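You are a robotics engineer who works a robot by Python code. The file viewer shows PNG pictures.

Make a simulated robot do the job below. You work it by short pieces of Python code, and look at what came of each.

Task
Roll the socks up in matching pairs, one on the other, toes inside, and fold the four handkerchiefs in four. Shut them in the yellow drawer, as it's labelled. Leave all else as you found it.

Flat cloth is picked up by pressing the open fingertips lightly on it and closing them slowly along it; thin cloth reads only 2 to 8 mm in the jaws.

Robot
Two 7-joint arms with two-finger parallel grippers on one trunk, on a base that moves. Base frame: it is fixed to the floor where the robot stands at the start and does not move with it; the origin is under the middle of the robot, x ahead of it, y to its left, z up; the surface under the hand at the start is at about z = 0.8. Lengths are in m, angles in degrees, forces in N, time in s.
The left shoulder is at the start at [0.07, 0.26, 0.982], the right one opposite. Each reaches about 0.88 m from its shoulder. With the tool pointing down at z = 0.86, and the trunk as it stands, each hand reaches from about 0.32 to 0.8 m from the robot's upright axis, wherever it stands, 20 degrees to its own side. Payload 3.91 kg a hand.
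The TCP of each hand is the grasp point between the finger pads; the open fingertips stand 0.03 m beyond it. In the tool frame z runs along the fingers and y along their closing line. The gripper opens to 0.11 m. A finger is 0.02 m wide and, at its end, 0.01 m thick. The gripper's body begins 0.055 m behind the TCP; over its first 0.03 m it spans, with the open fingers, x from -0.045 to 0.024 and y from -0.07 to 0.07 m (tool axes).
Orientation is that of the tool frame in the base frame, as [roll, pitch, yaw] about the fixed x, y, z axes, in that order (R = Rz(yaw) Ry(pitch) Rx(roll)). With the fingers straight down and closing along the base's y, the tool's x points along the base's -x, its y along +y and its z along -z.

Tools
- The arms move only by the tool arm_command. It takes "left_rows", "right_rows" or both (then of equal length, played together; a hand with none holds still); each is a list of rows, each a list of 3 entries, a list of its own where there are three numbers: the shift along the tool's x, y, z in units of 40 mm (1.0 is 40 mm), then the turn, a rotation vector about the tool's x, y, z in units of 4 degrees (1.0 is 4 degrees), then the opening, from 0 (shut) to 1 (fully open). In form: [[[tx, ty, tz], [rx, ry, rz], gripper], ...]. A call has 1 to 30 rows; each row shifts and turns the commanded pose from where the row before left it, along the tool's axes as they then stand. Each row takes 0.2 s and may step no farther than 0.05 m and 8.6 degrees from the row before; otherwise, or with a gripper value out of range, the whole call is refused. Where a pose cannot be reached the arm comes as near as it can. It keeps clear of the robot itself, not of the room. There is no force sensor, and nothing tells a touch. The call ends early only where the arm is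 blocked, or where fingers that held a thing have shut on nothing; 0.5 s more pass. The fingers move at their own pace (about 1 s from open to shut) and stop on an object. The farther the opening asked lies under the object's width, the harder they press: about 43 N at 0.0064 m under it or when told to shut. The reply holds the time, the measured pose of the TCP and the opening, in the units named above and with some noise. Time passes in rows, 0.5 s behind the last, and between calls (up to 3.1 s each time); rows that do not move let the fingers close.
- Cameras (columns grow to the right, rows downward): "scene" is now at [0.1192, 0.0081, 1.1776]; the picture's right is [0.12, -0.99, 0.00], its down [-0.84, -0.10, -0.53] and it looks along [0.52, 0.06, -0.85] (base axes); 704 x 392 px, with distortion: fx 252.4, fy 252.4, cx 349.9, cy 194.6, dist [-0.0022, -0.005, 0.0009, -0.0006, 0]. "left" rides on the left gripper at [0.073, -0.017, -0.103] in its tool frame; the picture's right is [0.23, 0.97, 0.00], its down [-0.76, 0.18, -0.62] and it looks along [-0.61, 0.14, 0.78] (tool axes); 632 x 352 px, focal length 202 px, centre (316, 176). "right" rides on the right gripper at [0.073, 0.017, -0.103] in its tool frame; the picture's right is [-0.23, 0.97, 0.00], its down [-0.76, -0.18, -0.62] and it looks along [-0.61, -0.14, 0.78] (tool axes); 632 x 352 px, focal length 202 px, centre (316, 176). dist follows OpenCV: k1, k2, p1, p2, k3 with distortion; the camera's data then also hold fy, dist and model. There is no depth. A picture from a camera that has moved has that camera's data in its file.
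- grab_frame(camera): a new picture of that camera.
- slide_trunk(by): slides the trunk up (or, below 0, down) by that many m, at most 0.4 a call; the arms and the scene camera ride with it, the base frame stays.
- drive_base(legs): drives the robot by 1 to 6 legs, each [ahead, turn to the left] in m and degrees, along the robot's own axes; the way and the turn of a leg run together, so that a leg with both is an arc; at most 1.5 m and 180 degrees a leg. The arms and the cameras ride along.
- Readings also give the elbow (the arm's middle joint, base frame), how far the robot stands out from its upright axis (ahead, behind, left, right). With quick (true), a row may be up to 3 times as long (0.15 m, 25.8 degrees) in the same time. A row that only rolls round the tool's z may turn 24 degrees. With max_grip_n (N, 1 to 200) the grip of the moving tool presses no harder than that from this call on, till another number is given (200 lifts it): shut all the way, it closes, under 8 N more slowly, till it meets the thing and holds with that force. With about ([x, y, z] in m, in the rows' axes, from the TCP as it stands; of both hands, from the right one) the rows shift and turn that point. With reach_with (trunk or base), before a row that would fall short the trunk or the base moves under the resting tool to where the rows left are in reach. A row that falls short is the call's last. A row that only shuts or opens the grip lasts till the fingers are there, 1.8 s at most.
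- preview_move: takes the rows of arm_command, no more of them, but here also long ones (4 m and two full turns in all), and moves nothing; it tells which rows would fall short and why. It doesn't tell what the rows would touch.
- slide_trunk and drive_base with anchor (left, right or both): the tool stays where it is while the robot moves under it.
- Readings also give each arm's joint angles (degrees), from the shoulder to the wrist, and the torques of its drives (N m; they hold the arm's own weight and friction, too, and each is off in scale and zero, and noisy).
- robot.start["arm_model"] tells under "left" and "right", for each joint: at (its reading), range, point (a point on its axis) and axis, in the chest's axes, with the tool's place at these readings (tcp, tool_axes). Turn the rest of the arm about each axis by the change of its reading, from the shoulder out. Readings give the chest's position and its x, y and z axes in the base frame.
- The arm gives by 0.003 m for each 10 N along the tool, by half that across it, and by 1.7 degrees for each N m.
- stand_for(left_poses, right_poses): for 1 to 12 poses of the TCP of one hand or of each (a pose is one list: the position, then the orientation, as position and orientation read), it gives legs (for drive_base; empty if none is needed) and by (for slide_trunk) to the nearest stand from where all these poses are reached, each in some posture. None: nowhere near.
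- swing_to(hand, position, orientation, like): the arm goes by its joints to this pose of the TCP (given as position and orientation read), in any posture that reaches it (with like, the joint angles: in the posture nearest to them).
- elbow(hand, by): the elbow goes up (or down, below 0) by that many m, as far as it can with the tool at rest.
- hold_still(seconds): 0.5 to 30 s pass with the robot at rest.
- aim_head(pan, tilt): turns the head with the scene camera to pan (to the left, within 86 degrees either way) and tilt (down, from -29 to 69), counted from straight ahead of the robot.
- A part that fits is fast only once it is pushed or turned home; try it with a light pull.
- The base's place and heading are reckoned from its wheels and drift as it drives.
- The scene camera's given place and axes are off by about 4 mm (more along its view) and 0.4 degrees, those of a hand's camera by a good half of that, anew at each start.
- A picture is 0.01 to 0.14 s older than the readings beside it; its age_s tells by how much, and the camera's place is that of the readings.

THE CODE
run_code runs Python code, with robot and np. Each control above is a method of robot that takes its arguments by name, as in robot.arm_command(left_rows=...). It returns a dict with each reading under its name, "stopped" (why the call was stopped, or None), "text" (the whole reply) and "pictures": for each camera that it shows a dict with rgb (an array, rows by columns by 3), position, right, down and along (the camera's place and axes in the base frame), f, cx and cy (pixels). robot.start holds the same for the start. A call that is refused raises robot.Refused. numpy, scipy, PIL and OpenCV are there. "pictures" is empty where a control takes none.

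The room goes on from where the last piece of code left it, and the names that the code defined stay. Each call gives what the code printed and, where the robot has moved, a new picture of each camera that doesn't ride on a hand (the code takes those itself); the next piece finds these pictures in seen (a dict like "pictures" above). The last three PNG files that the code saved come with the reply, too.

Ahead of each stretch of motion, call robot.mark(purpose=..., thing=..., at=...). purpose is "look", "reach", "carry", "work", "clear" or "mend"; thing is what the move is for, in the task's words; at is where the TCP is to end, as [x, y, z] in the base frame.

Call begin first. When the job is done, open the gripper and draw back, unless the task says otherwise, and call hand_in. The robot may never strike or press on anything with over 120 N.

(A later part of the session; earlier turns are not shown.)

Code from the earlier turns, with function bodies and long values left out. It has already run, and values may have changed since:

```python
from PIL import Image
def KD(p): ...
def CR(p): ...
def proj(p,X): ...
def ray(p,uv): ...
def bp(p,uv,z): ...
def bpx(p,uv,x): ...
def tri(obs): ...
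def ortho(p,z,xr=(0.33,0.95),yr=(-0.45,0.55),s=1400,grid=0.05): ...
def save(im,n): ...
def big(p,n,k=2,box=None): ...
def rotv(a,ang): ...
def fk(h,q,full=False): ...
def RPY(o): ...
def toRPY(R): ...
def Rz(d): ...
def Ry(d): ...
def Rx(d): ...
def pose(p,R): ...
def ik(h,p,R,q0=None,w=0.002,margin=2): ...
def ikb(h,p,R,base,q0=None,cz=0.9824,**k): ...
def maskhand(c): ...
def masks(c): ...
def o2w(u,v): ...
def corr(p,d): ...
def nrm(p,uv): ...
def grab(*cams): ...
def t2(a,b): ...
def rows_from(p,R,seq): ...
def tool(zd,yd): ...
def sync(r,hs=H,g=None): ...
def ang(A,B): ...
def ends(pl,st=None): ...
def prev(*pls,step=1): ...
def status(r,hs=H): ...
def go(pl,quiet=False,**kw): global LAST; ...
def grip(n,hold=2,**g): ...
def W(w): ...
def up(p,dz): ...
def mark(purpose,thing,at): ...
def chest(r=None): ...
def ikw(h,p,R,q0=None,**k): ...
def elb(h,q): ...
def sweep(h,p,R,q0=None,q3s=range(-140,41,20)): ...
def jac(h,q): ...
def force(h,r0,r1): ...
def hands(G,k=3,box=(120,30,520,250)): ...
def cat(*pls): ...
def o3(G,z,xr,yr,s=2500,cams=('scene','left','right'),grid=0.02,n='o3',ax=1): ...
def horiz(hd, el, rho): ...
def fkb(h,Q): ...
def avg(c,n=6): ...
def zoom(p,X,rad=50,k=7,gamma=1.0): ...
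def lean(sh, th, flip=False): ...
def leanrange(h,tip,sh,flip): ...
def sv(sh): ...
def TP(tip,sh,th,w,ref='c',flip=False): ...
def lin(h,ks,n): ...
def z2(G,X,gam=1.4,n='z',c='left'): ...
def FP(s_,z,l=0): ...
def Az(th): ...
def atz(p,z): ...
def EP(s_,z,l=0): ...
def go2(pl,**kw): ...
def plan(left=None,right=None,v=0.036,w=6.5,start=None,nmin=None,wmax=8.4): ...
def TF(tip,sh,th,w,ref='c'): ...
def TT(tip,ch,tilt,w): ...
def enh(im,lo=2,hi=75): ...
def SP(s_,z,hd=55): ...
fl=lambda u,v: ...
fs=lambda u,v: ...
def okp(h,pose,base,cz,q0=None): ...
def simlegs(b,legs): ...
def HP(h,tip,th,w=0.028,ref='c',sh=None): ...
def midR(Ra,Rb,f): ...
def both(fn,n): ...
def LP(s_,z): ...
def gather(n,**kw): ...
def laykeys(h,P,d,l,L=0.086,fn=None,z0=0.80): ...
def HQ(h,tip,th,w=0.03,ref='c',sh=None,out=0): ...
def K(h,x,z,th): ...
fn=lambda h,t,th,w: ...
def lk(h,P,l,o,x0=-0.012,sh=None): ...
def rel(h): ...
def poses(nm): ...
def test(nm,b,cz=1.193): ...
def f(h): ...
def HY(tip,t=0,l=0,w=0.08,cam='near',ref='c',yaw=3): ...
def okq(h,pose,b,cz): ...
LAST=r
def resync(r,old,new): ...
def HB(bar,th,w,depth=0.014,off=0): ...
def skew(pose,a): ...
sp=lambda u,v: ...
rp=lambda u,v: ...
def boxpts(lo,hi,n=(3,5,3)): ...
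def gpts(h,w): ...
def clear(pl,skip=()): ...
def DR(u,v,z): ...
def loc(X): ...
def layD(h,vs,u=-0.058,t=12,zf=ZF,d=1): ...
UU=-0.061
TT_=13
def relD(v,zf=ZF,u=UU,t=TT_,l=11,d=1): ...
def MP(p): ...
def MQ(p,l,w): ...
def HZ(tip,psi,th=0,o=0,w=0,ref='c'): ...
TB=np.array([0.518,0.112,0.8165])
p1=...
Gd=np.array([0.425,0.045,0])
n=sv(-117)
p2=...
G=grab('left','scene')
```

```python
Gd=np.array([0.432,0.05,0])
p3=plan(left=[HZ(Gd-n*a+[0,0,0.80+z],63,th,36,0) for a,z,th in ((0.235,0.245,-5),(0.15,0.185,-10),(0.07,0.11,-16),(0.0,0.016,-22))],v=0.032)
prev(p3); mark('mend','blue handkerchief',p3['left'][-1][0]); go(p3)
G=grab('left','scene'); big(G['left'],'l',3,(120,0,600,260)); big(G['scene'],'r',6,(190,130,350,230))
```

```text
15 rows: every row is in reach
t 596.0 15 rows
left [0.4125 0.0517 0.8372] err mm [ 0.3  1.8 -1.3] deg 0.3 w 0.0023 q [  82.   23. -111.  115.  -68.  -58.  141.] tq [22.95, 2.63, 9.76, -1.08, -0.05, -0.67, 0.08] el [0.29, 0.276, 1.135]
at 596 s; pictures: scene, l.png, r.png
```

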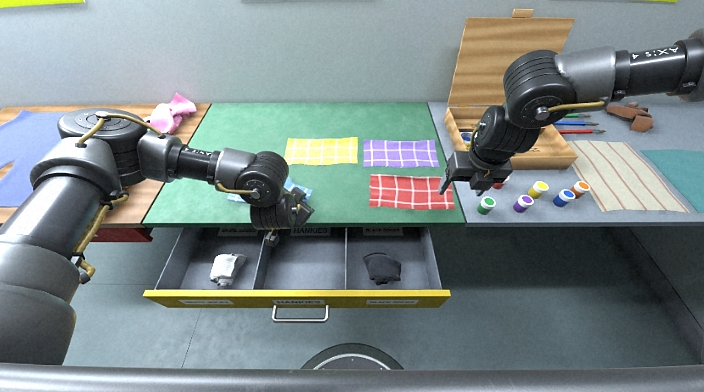

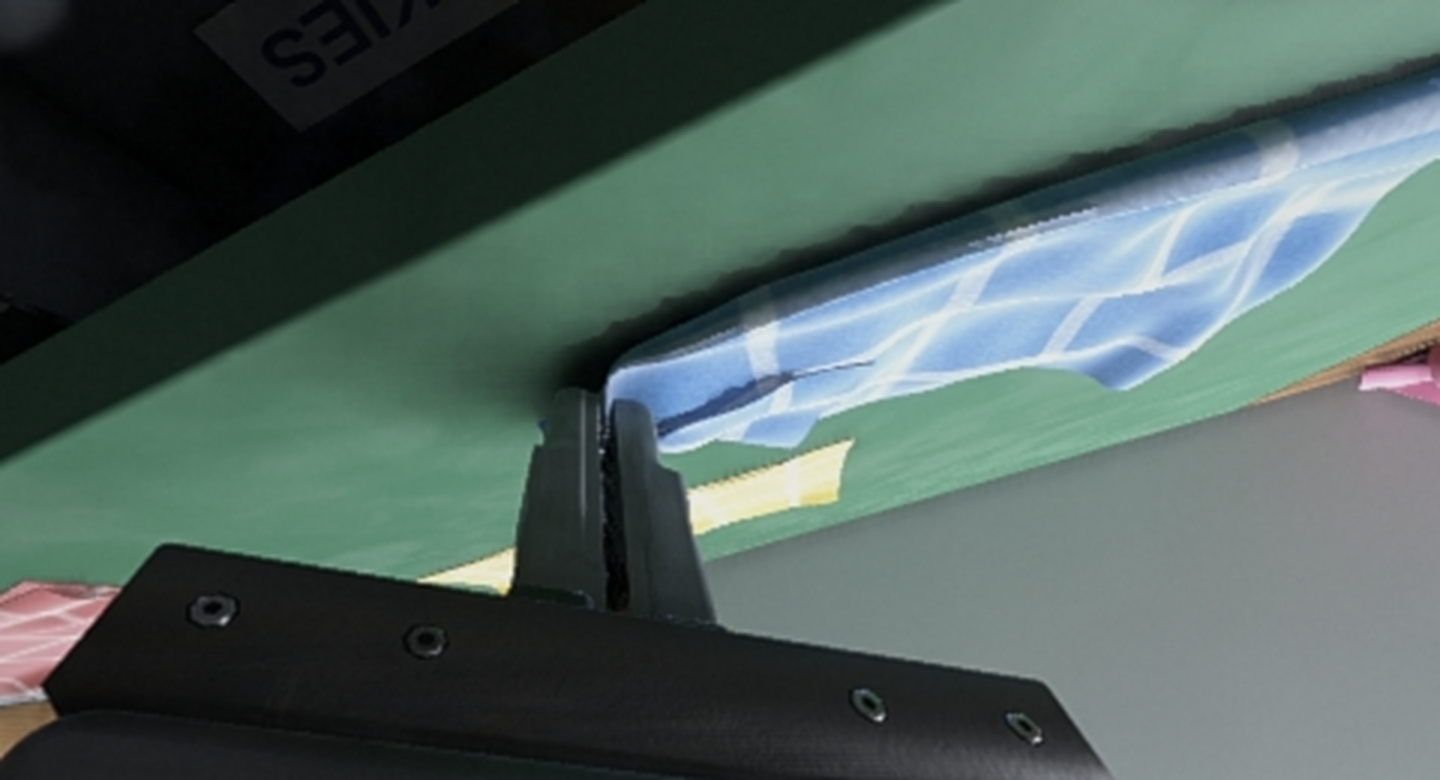

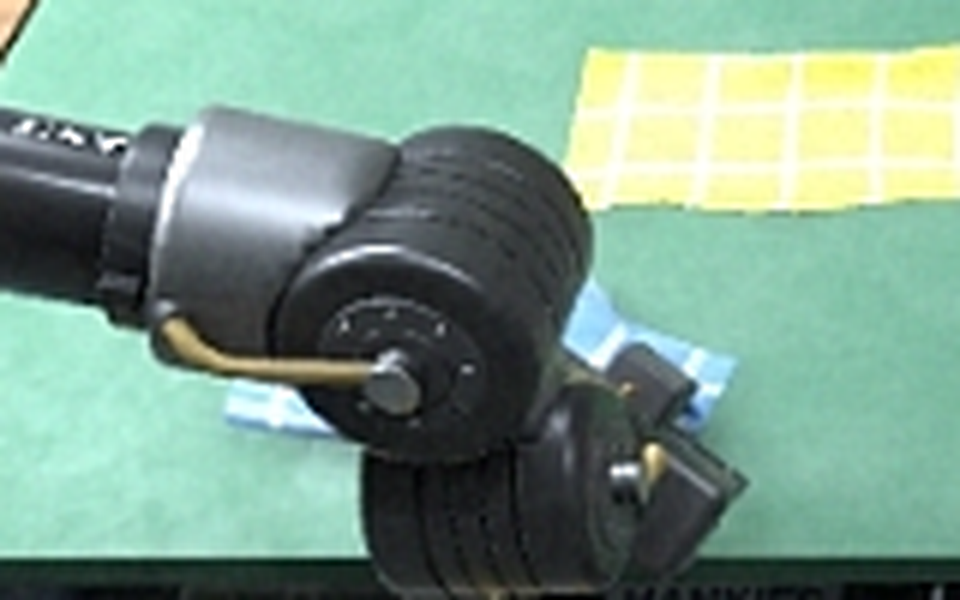

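```python
T=Gd+[0,0,0.816]
p1=plan(left=[HZ(T+[0,0,0.002],63,-16,34,0.018,'B'),HZ(T+n*0.006+[-0.008,0.003,0.014],63,-8,30,0.03,'B'),HZ(T+n*0.01+[-0.01,0.01,0.05],52,-3,20,0.04),HZ([0.455,0.10,0.885],-15,0,6,0.06),HY([0.49,0.15,0.875],10,0,0.08,'away',yaw=0)],nmin=[2,2,2,1,1],w=7.8)
t=prev(p1)
if 'every row' in t:
    mark('mend','blue handkerchief',p1['left'][-1][0]); go(p1)
    G={c:avg(c,5) for c in ['left','scene']}; big(G['left'],'l',3,(100,0,560,240))
    save(np.hstack([ortho(G[c],0.7995,(0.38,0.62),(-0.02,0.32),2800,0.02) for c in G]),'o3')
```

```text
30 rows: every row is in reach
t 602.4 30 rows
left [0.485  0.1521 0.9033] err mm [ 0.2  2.1 -1.2] deg 0.1 w 0.0782 q [ 106.   25. -128.   89.  -54.    6.  -29.] tq [25.77, 1.24, 8.93, -4.31, 0.06, -0.25, 0.12] el [0.28, 0.291, 1.273]
at 602 s; pictures: scene, l.png, o3.png
```

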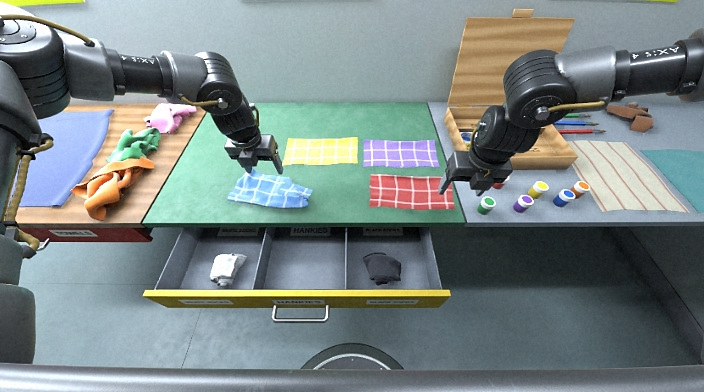

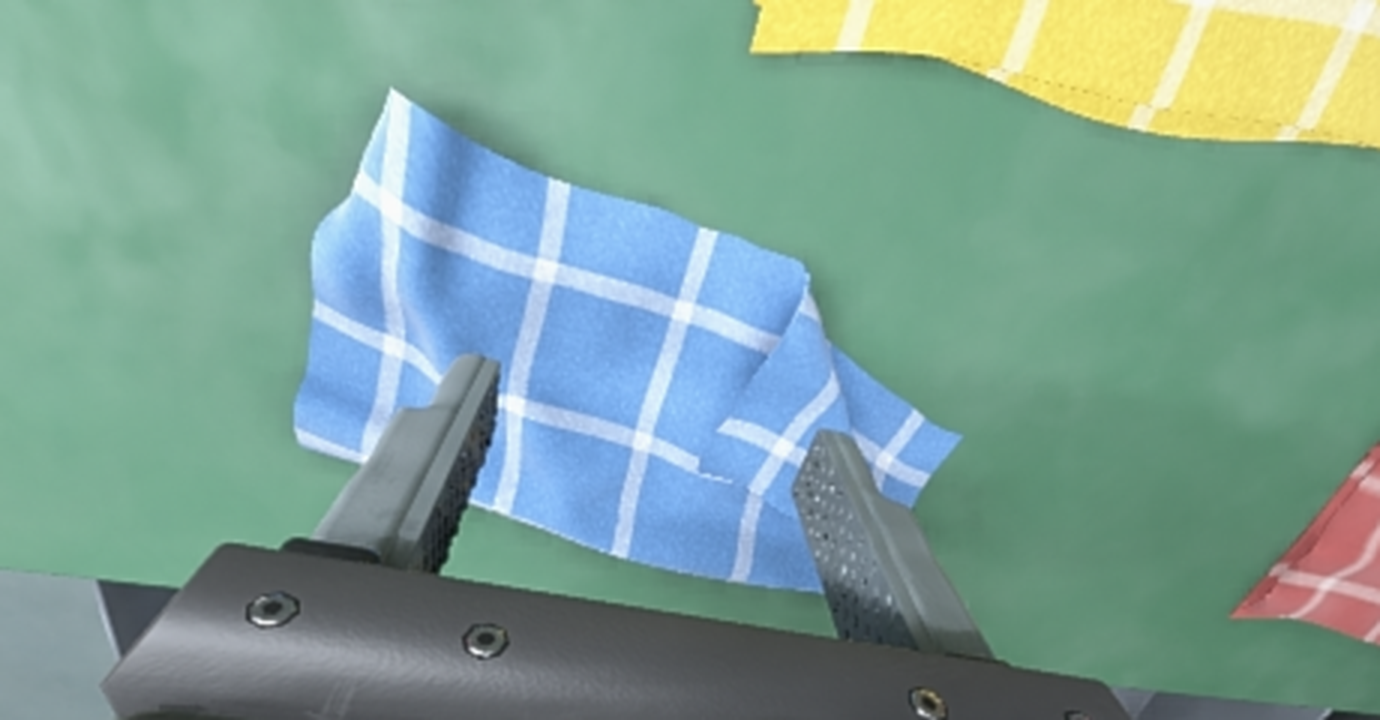

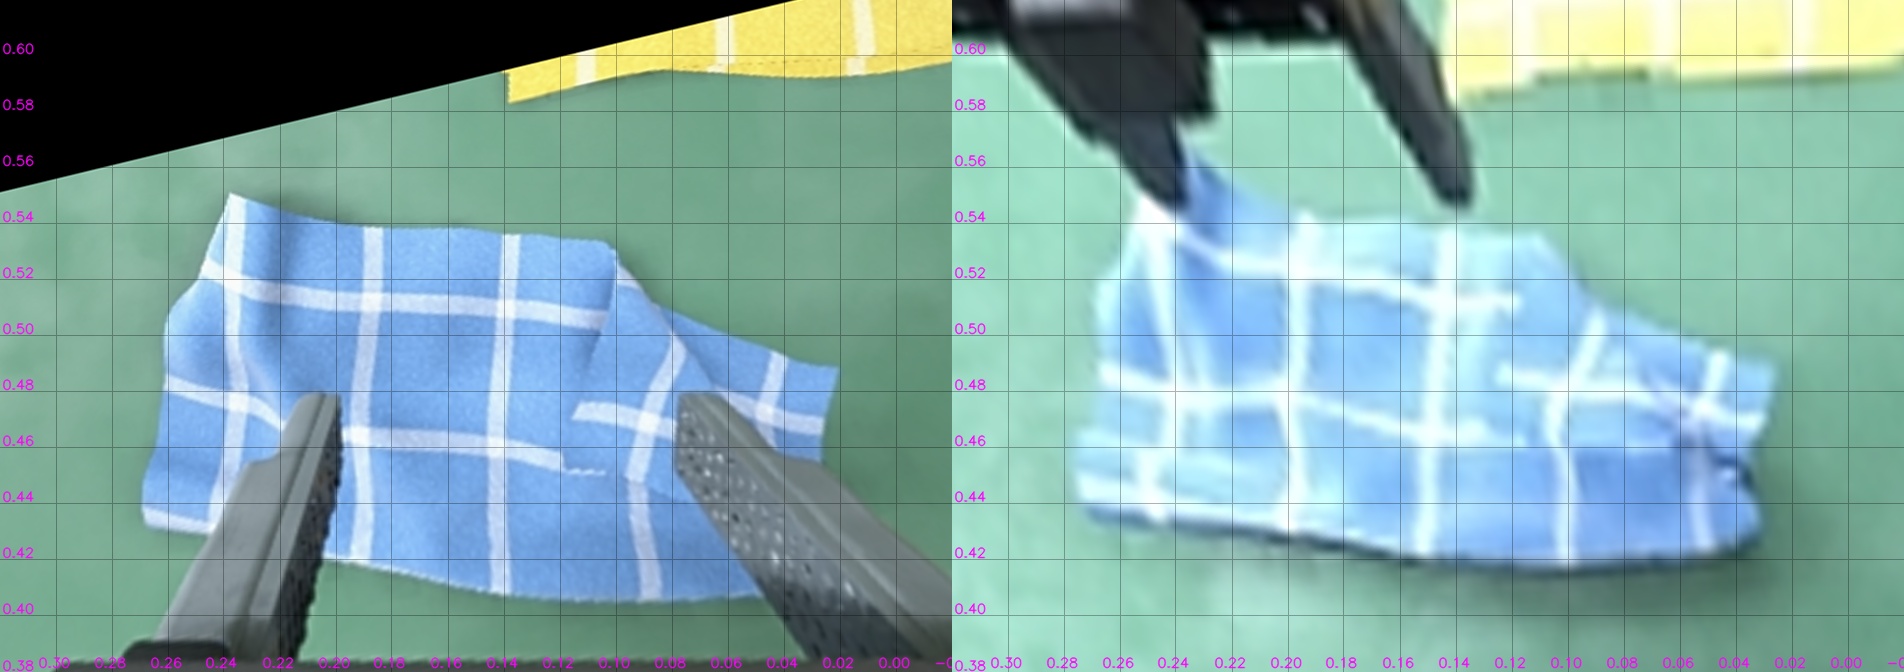

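```python
PL_=np.array([0.447,0.1235,0.8024])
def SP(p,w,l=1.5): return HY(p,0,l,w,'away','L',38)
p1=plan(left=[SP(up(PL_,0.025),0.024),SP(PL_,0.022)],nmin=[3,3])
p2=lin('left',[SP(PL_,0.022)],[1]); 
prev(p1)
mark('mend','blue handkerchief',p1['left'][-1][0]); go(p1)
G=grab('left'); im0=G['left']['rgb']
go(lin('left',[SP(PL_,0.06,0.5)],[4]))
G=grab('left'); save(np.array(Image.fromarray(np.vstack([im0[:250,100:540],G['left']['rgb'][:250,100:540]])).resize((1100,1250),Image.LANCZOS)),'l')
```

```text
10 rows: every row is in reach
t 604.8 10 rows
left [0.4544 0.1165 0.8321] err mm [ 1.1  1.  -0.6] deg 0.1 w 0.0215 q [  94.   22. -121.   83.  -60.    7.    7.] tq [26.28, 1.96, 8.5, -2.96, -0.12, 0.11, 0.14] el [0.298, 0.269, 1.205]
t 606.0 4 rows
left [0.466  0.1016 0.8321] err mm [ 0.7  1.5 -0.6] deg 0.3 w 0.0594 q [  94.   18. -121.   78.  -61.    9.    7.] tq [26.01, 1.76, 8.79, -3.64, -0.07, 0.13, 0.1] el [0.306, 0.247, 1.203]
at 606 s; pictures: scene, l.png
```

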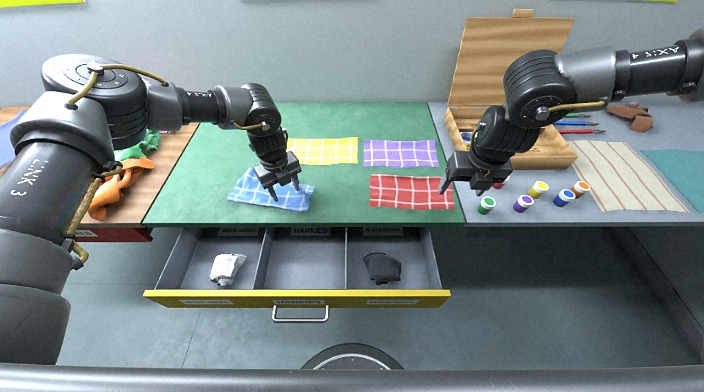

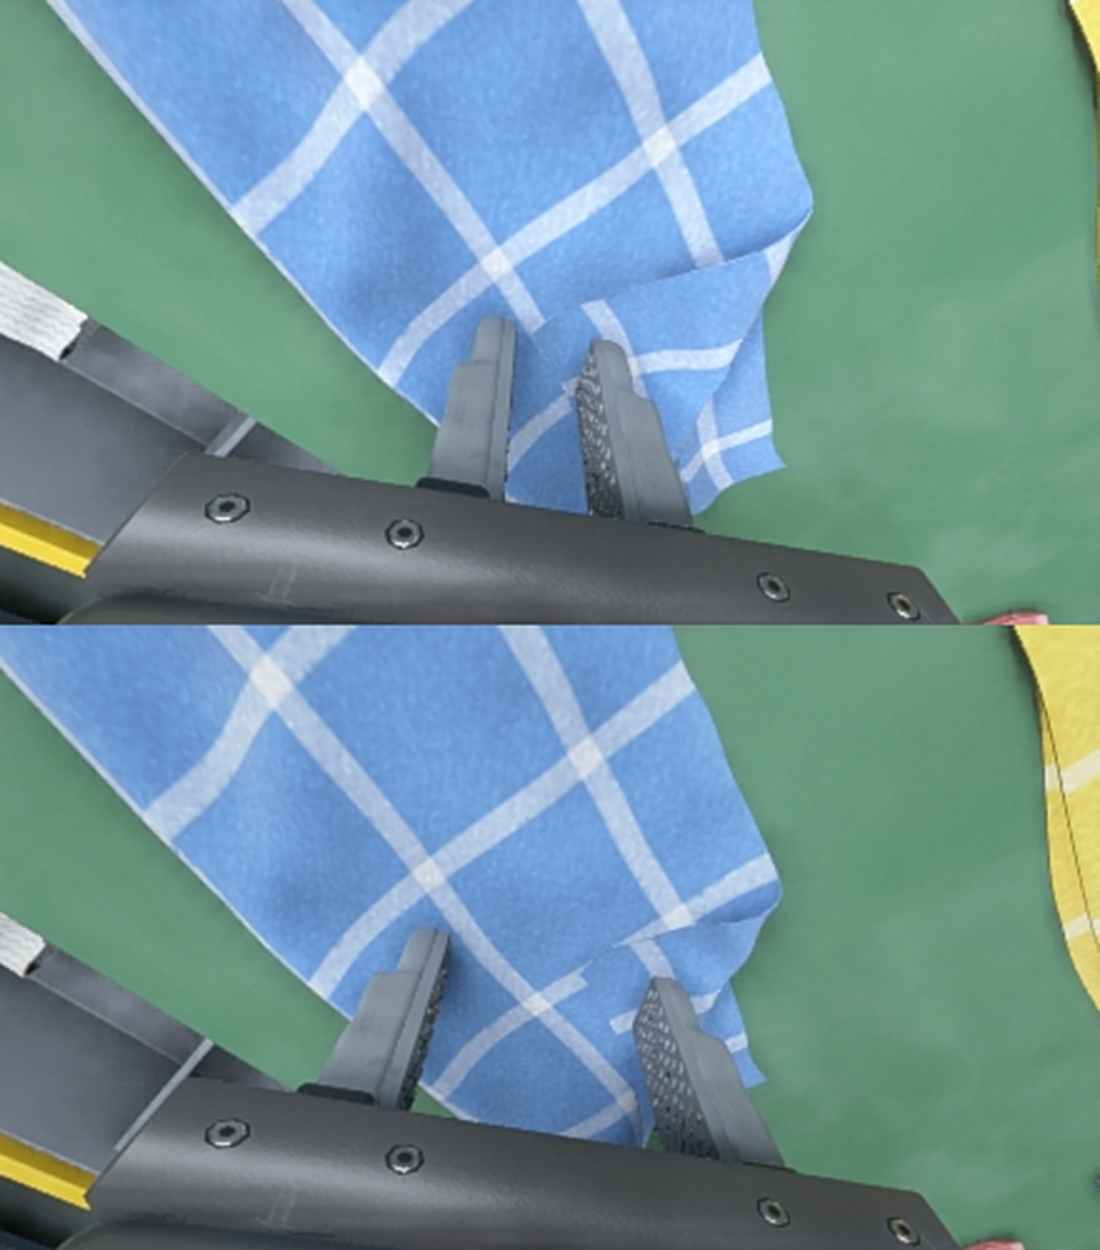

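```python
go(lin('left',[SP(PL_+[0,0,-0.0003],0.108,0)],[5]),quiet=True)
p1=plan(left=[SP(PL_+[0.006,-0.008,0.012],0.108,2),HY([0.478,0.115,0.84],5,0,0.09,'away',yaw=20),HY([0.478,0.14,0.845],10,0,0.08,'away',yaw=-3)],nmin=[2,2,2])
go(p1)
G={c:avg(c,5) for c in ['left','scene']}; big(G['left'],'l',3,(80,0,580,240))
save(np.hstack([ortho(G[c],0.7995,(0.38,0.62),(-0.02,0.32),2800,0.02) for c in G]),'o3')
```

```text
t 609.9 10 rows
left [0.474  0.1414 0.8732] err mm [ 1.2  1.1 -1.3] deg 0.1 w 0.0799 q [ 101.   26. -124.   90.  -55.    1.  -32.] tq [26.76, 1.72, 9.0, -3.59, 0.04, -0.22, 0.12] el [0.284, 0.295, 1.2439]
at 610 s; pictures: scene, l.png, o3.png
```

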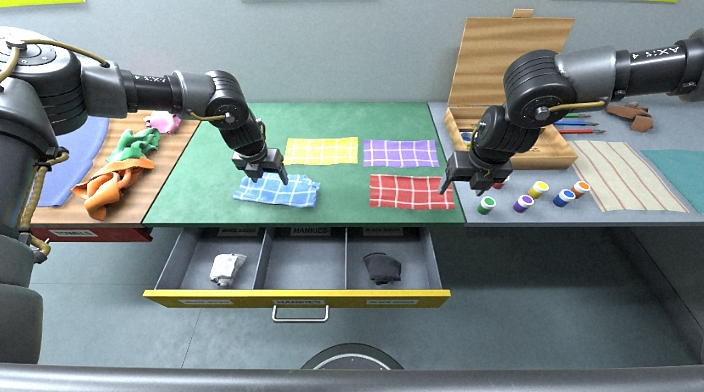

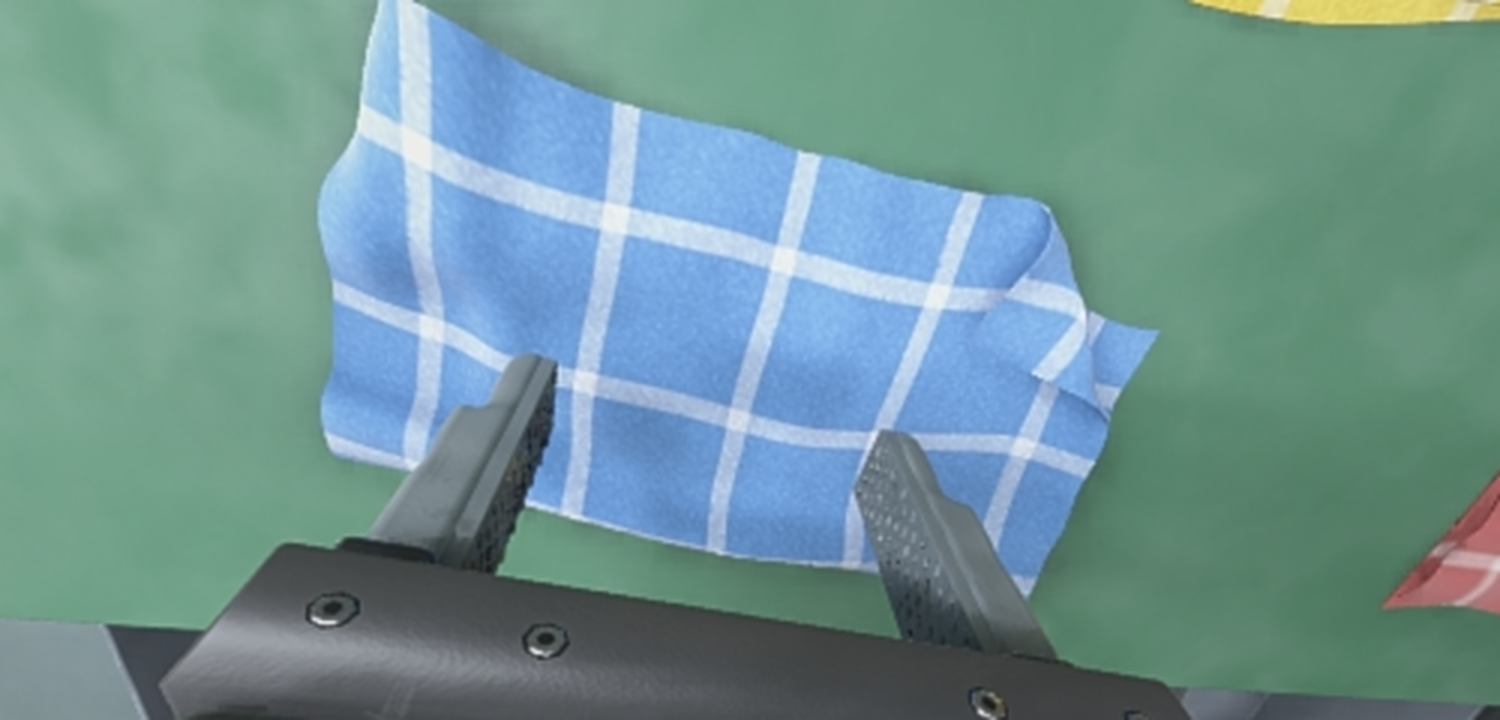

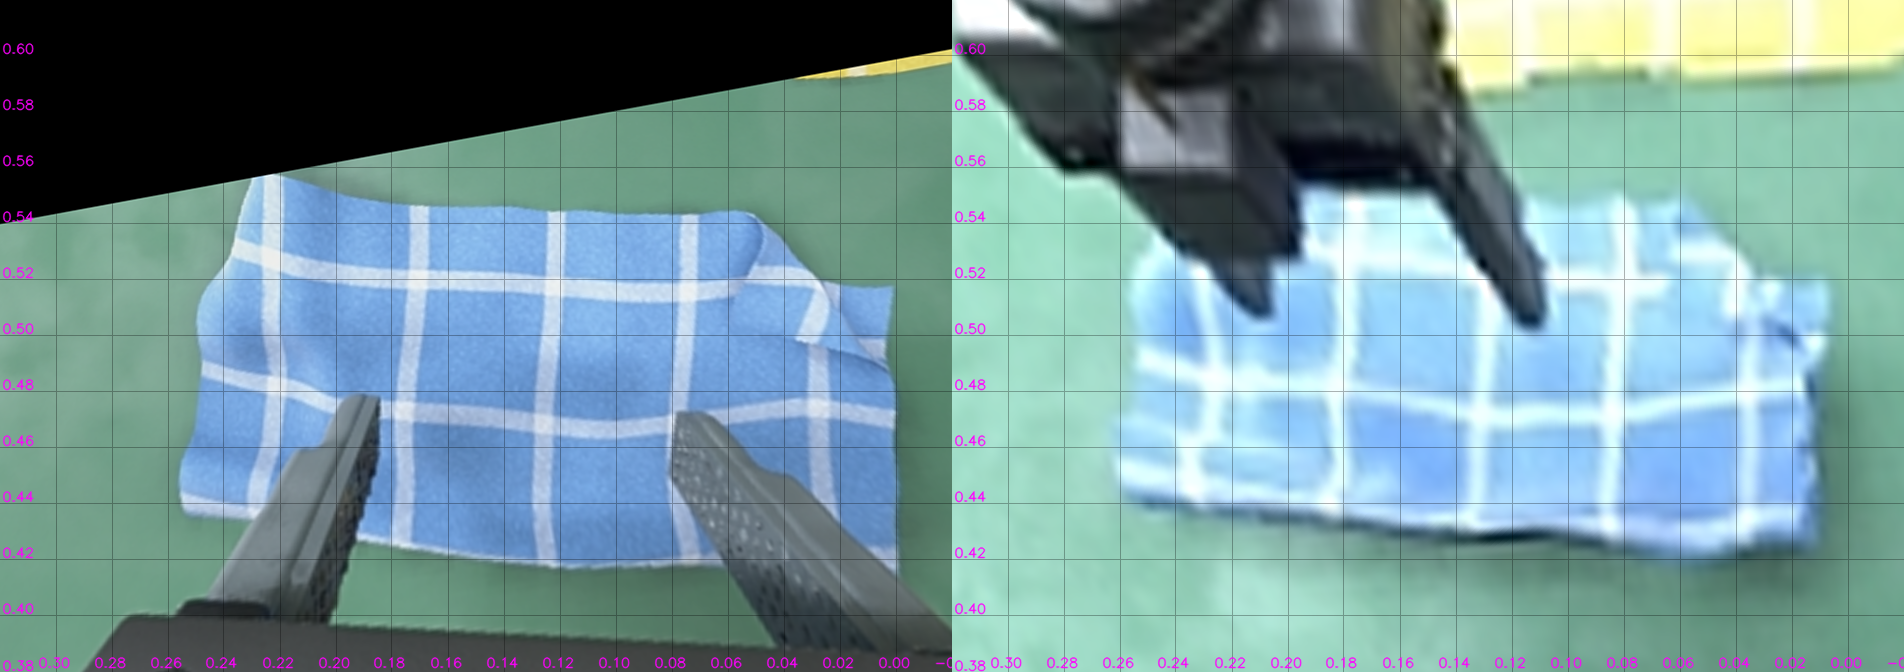

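```python
GC=np.array([0.484,0.1235,0.8032]); YW=-3
p1=plan(left=[HY(up(GC,0.016),10,0,0.08,'away',yaw=YW),HY(GC,10,0,0.08,'away',yaw=YW)],nmin=[2,2])
mark('work','blue handkerchief',p1['left'][-1][0]); go(p1)
go(lin('left',[HY(GC+[0,0,-0.0003],10,0,0.04,'away',yaw=YW)],[3]))
G={c:avg(c,3) for c in ['left','scene']}; big(G['left'],'l',3,(80,0,580,240))
save(np.hstack([ortho(G[c],0.7995,(0.38,0.62),(-0.02,0.32),2800,0.02) for c in G]),'o3')
```

```text
t 611.1 4 rows
left [0.4801 0.1251 0.8327] err mm [ 1.3  1.3 -0. ] deg 0.1 w 0.0799 q [  96.   22. -125.   85.  -53.   -1.  -32.] tq [24.4, 1.23, 8.29, -3.41, 0.07, 0.0, 0.06] el [0.295, 0.275, 1.214]
t 613.5 3 rows
left [0.4799 0.1249 0.8327] err mm [1.1 1.1 0.3] deg 0.1 w 0.0386 q [  96.   22. -125.   85.  -53.   -0.  -32.] tq [24.72, 2.33, 8.27, -3.44, 0.07, -0.25, 0.12] el [0.295, 0.275, 1.213]
at 614 s; pictures: scene, l.png, o3.png
```

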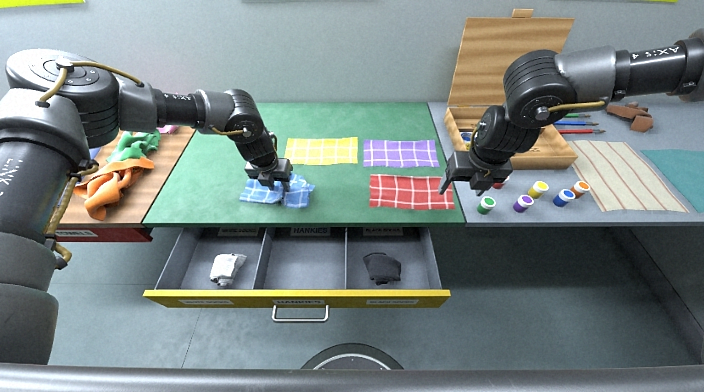

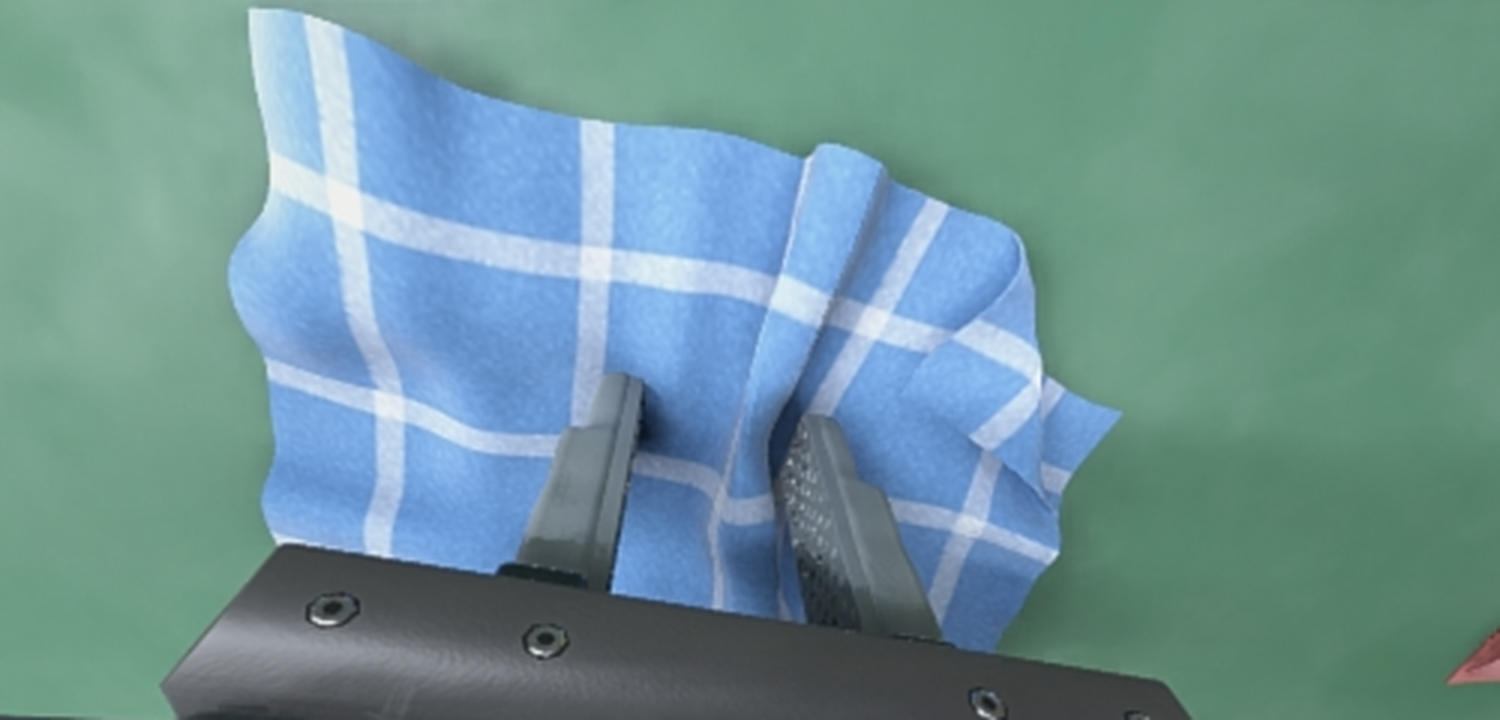

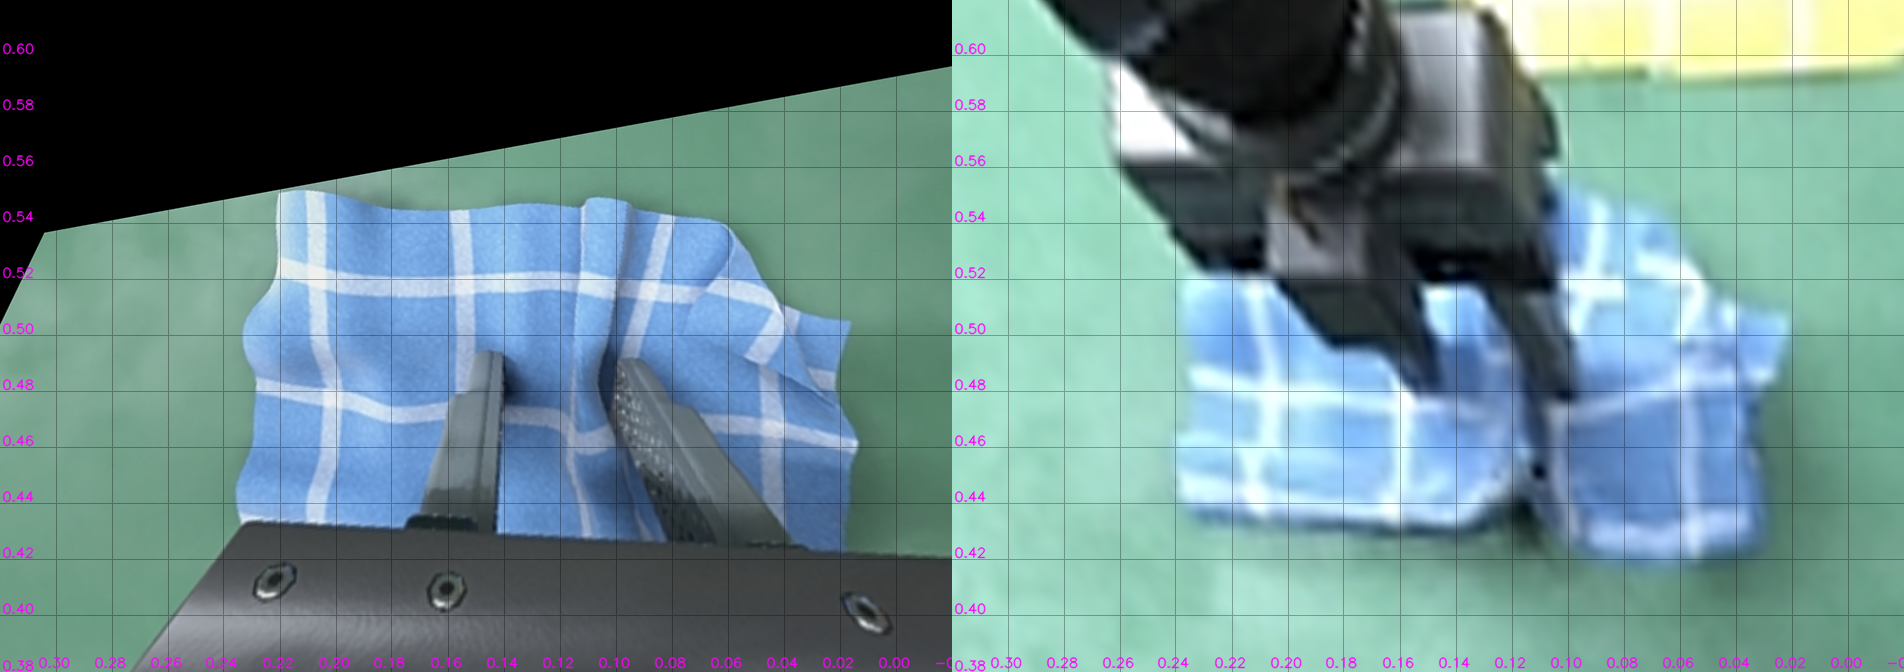

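```python
go(lin('left',[HY(GC+[0,0,0.0004],10,0,0.0,'away',yaw=YW),HY(GC+[0,0,0.001],10,0,0.0,'away',yaw=YW)],[3,1]))
G={c:avg(c,2) for c in ['left']}; im0=G['left']['rgb']
p1=plan(left=[HY(up(GC,0.05),10,0,0,'away',yaw=YW),HY(GC+[-0.01,0,0.11],10,0,0,'away',yaw=YW+2),HY([0.42,0.115,0.925],11,0,0,'away',yaw=2)],v=0.03)
mark('carry','blue handkerchief',p1['left'][-1][0]); go(p1)
G=grab(); save(np.array(Image.fromarray(np.vstack([im0[:250,100:540],G['left']['rgb'][:250,100:540]])).resize((1100,1250),Image.LANCZOS)),'l'); save(zoom(G['scene'],[0.42,0.115,0.88],40,12),'r')
```

```text
t 620.8 4 rows
left [0.4796 0.1251 0.8329] err mm [ 0.8  1.3 -0.8] deg 0.3 w 0.0026 q [  96.   23. -124.   86.  -53.   -1.  -32.] tq [26.11, 1.17, 8.43, -3.7, -0.07, -0.12, 0.13] el [0.295, 0.277, 1.213]
t 622.7 7 rows
left [0.4157 0.1163 0.9533] err mm [ 1.4  1.5 -1.1] deg 0.2 w 0.0026 q [ 109.   29. -117.  109.  -66.   -0.  -13.] tq [23.25, 0.62, 10.06, -3.92, -0.11, -0.09, 0.13] el [0.264, 0.31, 1.295]
box (231, 149, 311, 229) k 12
at 623 s; pictures: scene, l.png, r.png
```

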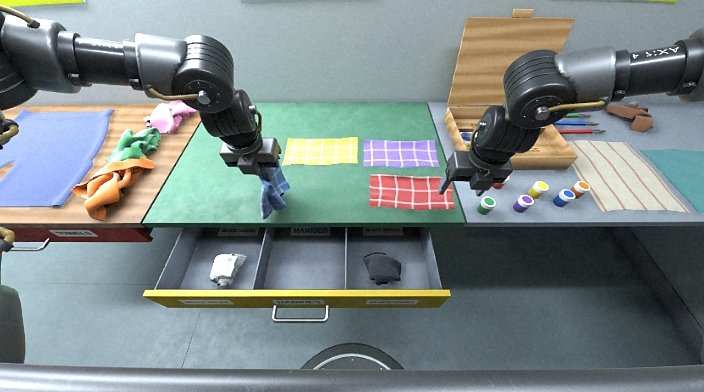

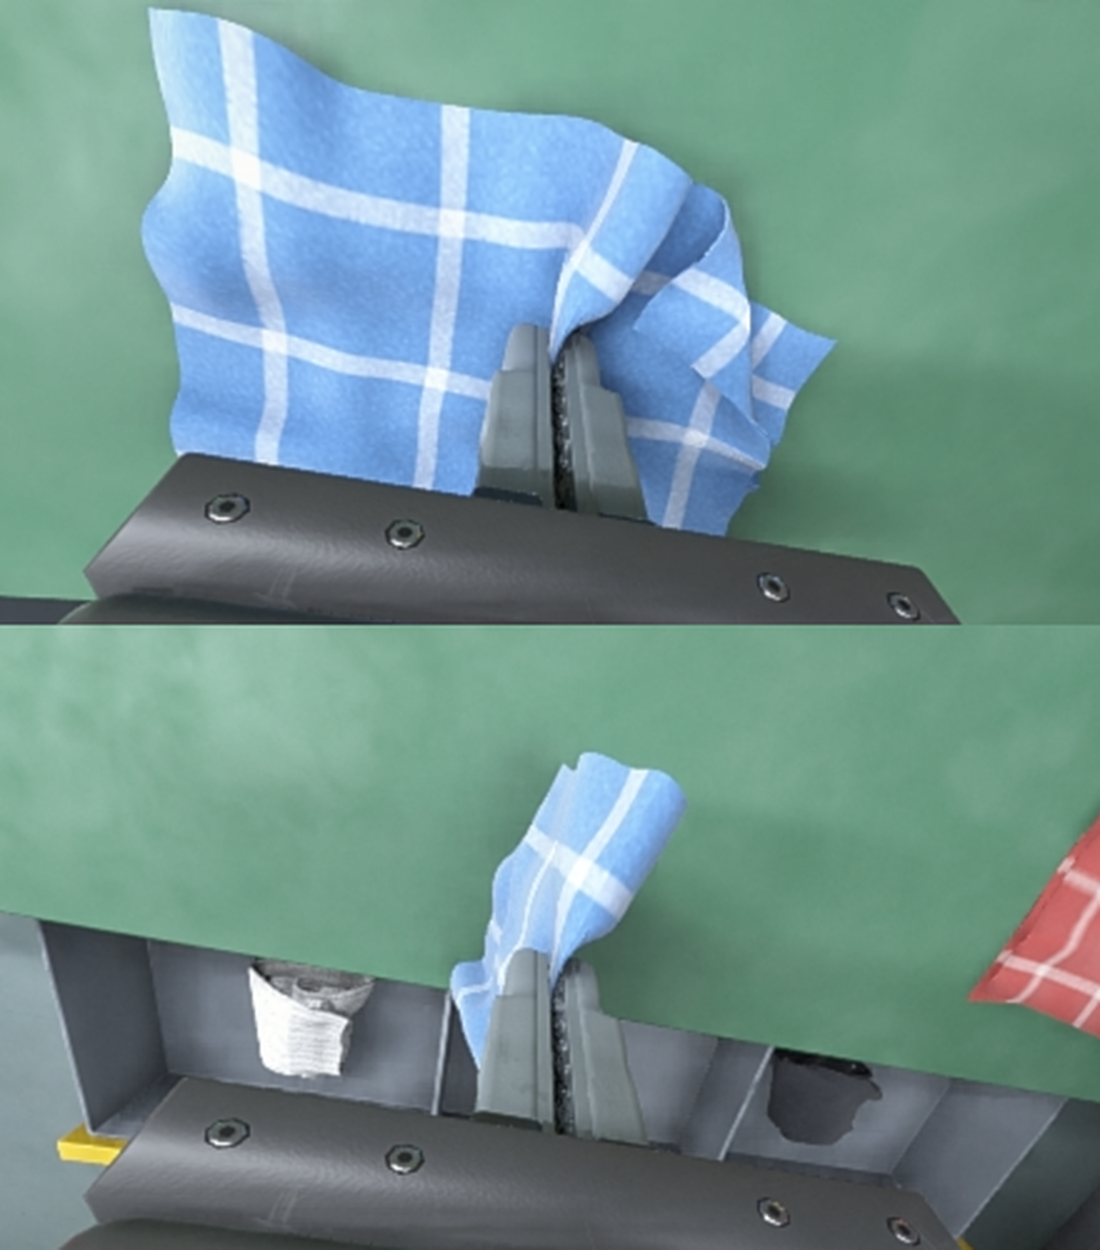

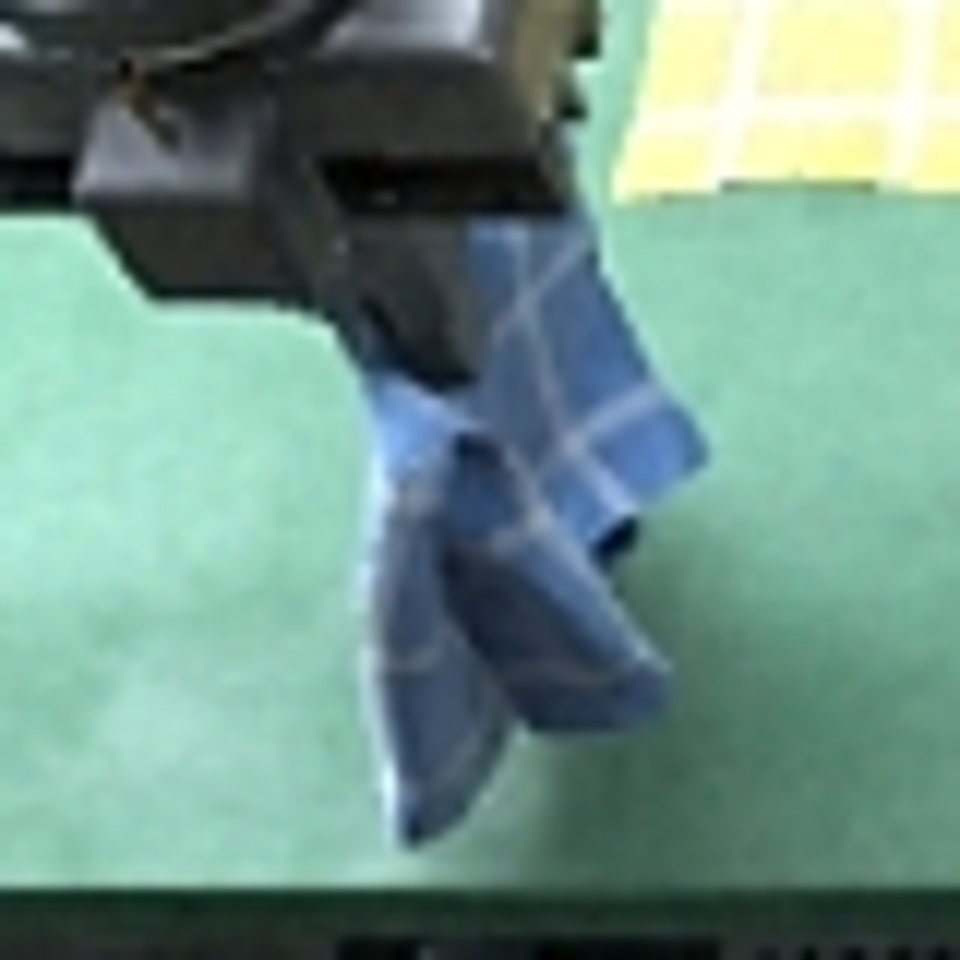

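```python
ks=layD('left',[(-0.03,0.245,1),(-0.082,0.19,3),(-0.085,0.128,6),(-0.035,0.102,12),(0.000,0.076,17),(0.027,0.044,16),(0.043,0.014,8)],UU,TT_)
p2=plan(left=ks,v=0.028,nmin=[2,2,3,2,2,2,2])
prev(p2); clear(p2)
```

```text
21 rows: every row is in reach
[(0.011, 20, 'left/body/divL'), (0.019, 20, 'left/body/front')]
at 625 s; pictures: scene
```

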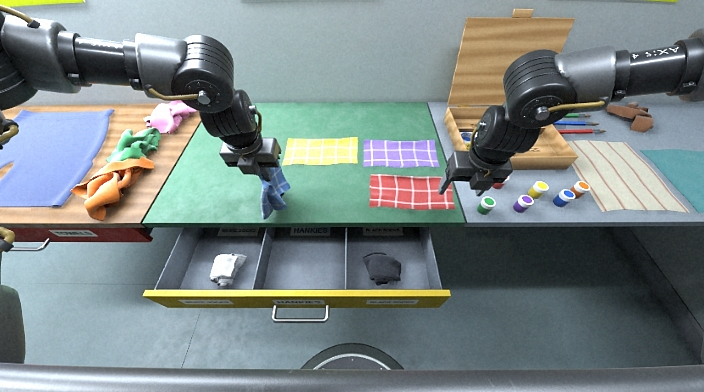

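```python
p2=plan(left=ks[:3],v=0.032,nmin=[2,2,3])
mark('carry','blue handkerchief',p2['left'][-1][0]); go(p2)
G=grab(); big(G['left'],'l',3,(100,0,530,260)); save(zoom(G['scene'],DR(UU,-0.06,0.74),45,10),'r')
```

```text
t 627.5 12 rows
left [ 0.2866 -0.0504  0.827 ] err mm [ 1.4  1.4 -1.1] deg 0.3 w 0.0026 q [  93.    4. -120.  121.  -63.  -26.   24.] tq [20.84, 2.52, 8.69, -1.68, -0.2, -0.34, 0.17] el [0.322, 0.157, 1.197]
box (279, 214, 369, 304) k 10
at 628 s; pictures: scene, l.png, r.png
```

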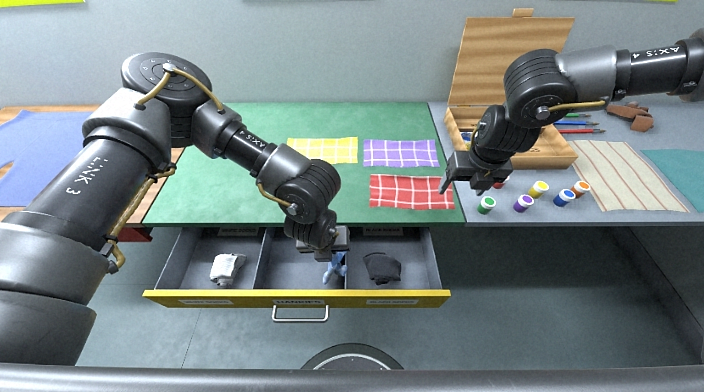

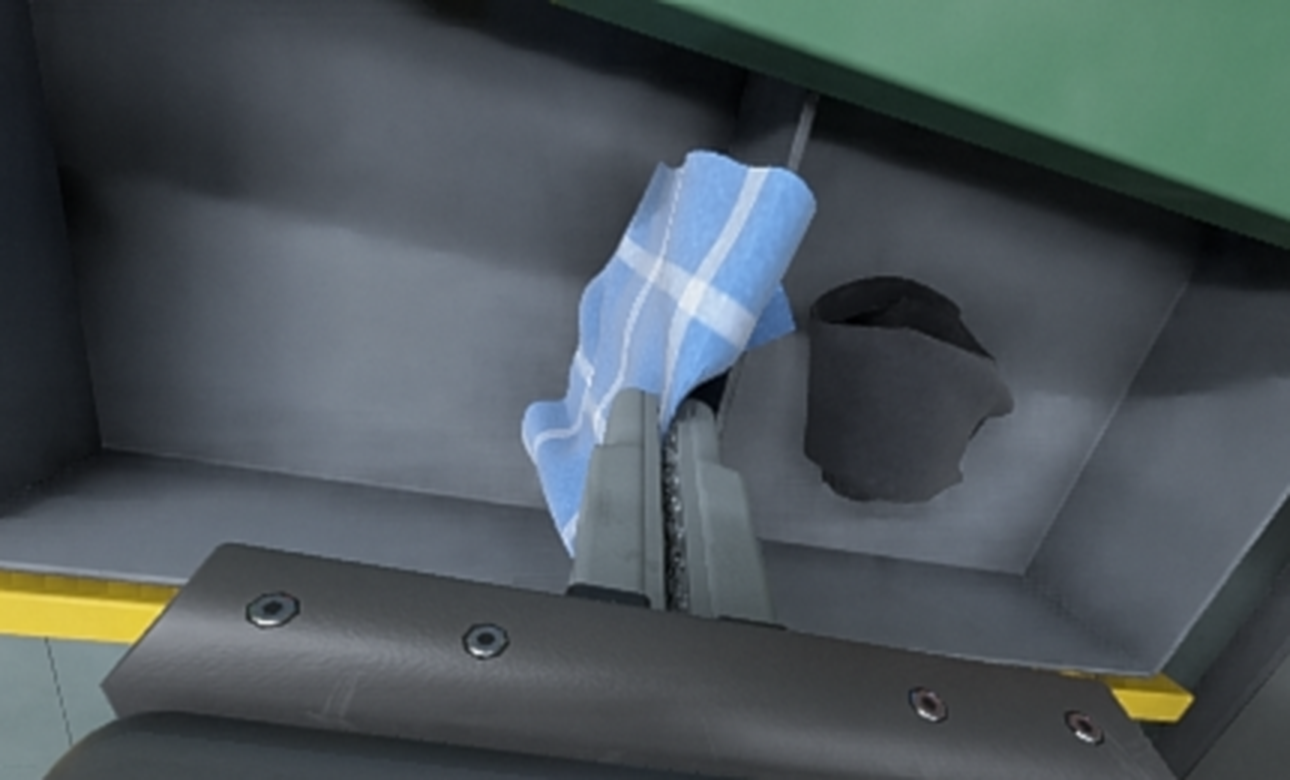

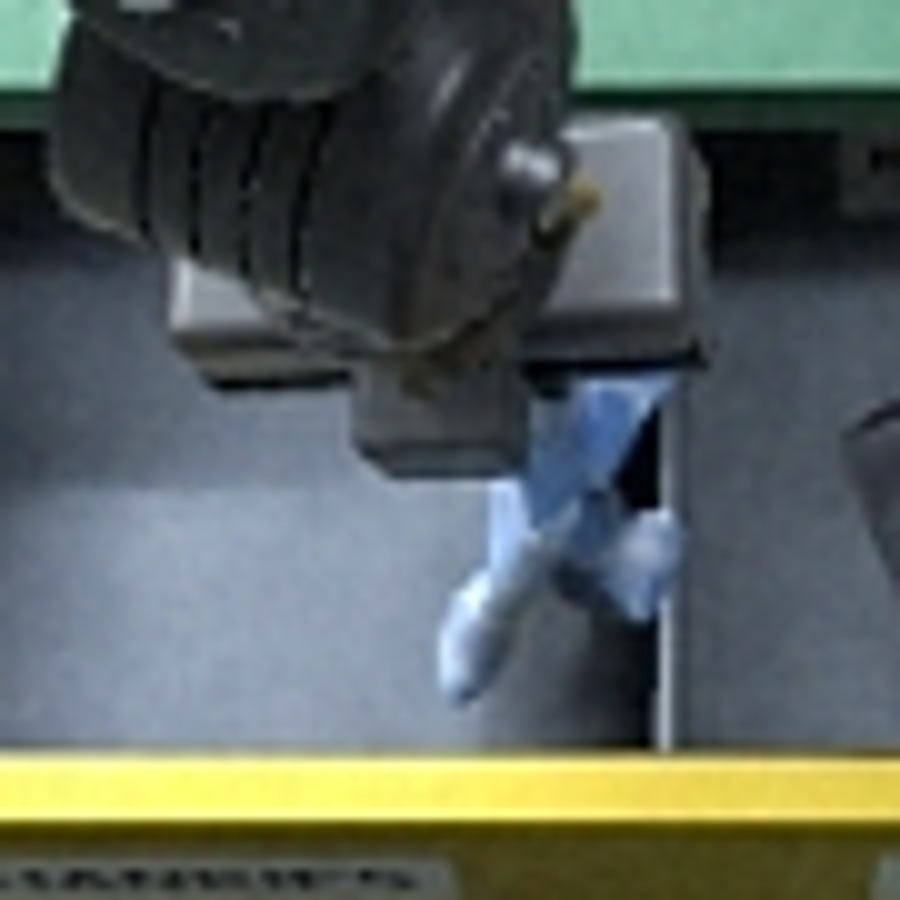

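```python
ks=layD('left',[(-0.062,0.110,9),(-0.024,0.096,14),(0.006,0.074,17),(0.030,0.044,15),(0.045,0.014,8)],UU,TT_)
p2=plan(left=ks,v=0.02,nmin=[1.5,2,2,2,2])
prev(p2); clear(p2); mark('carry','blue handkerchief',p2['left'][-1][0]); go(p2)
G=grab(); big(G['left'],'l',3,(100,0,530,260)); save(zoom(G['scene'],DR(UU,-0.0,0.70),45,10),'r')
```

```text
11 rows: every row is in reach
[(0.011, 10, 'left/body/divL'), (0.019, 10, 'left/body/front')]
t 631.3 11 rows
left [0.2791 0.0797 0.713 ] err mm [ 1.6  0.7 -0.9] deg 0.2 w 0.0026 q [  76.   30. -125.  116.  -42.  -40.  -16.] tq [20.18, 3.08, 7.62, 0.12, 0.04, -0.21, 0.15] el [0.257, 0.323, 1.094]
box (259, 220, 349, 310) k 10
at 631 s; pictures: scene, l.png, r.png
```

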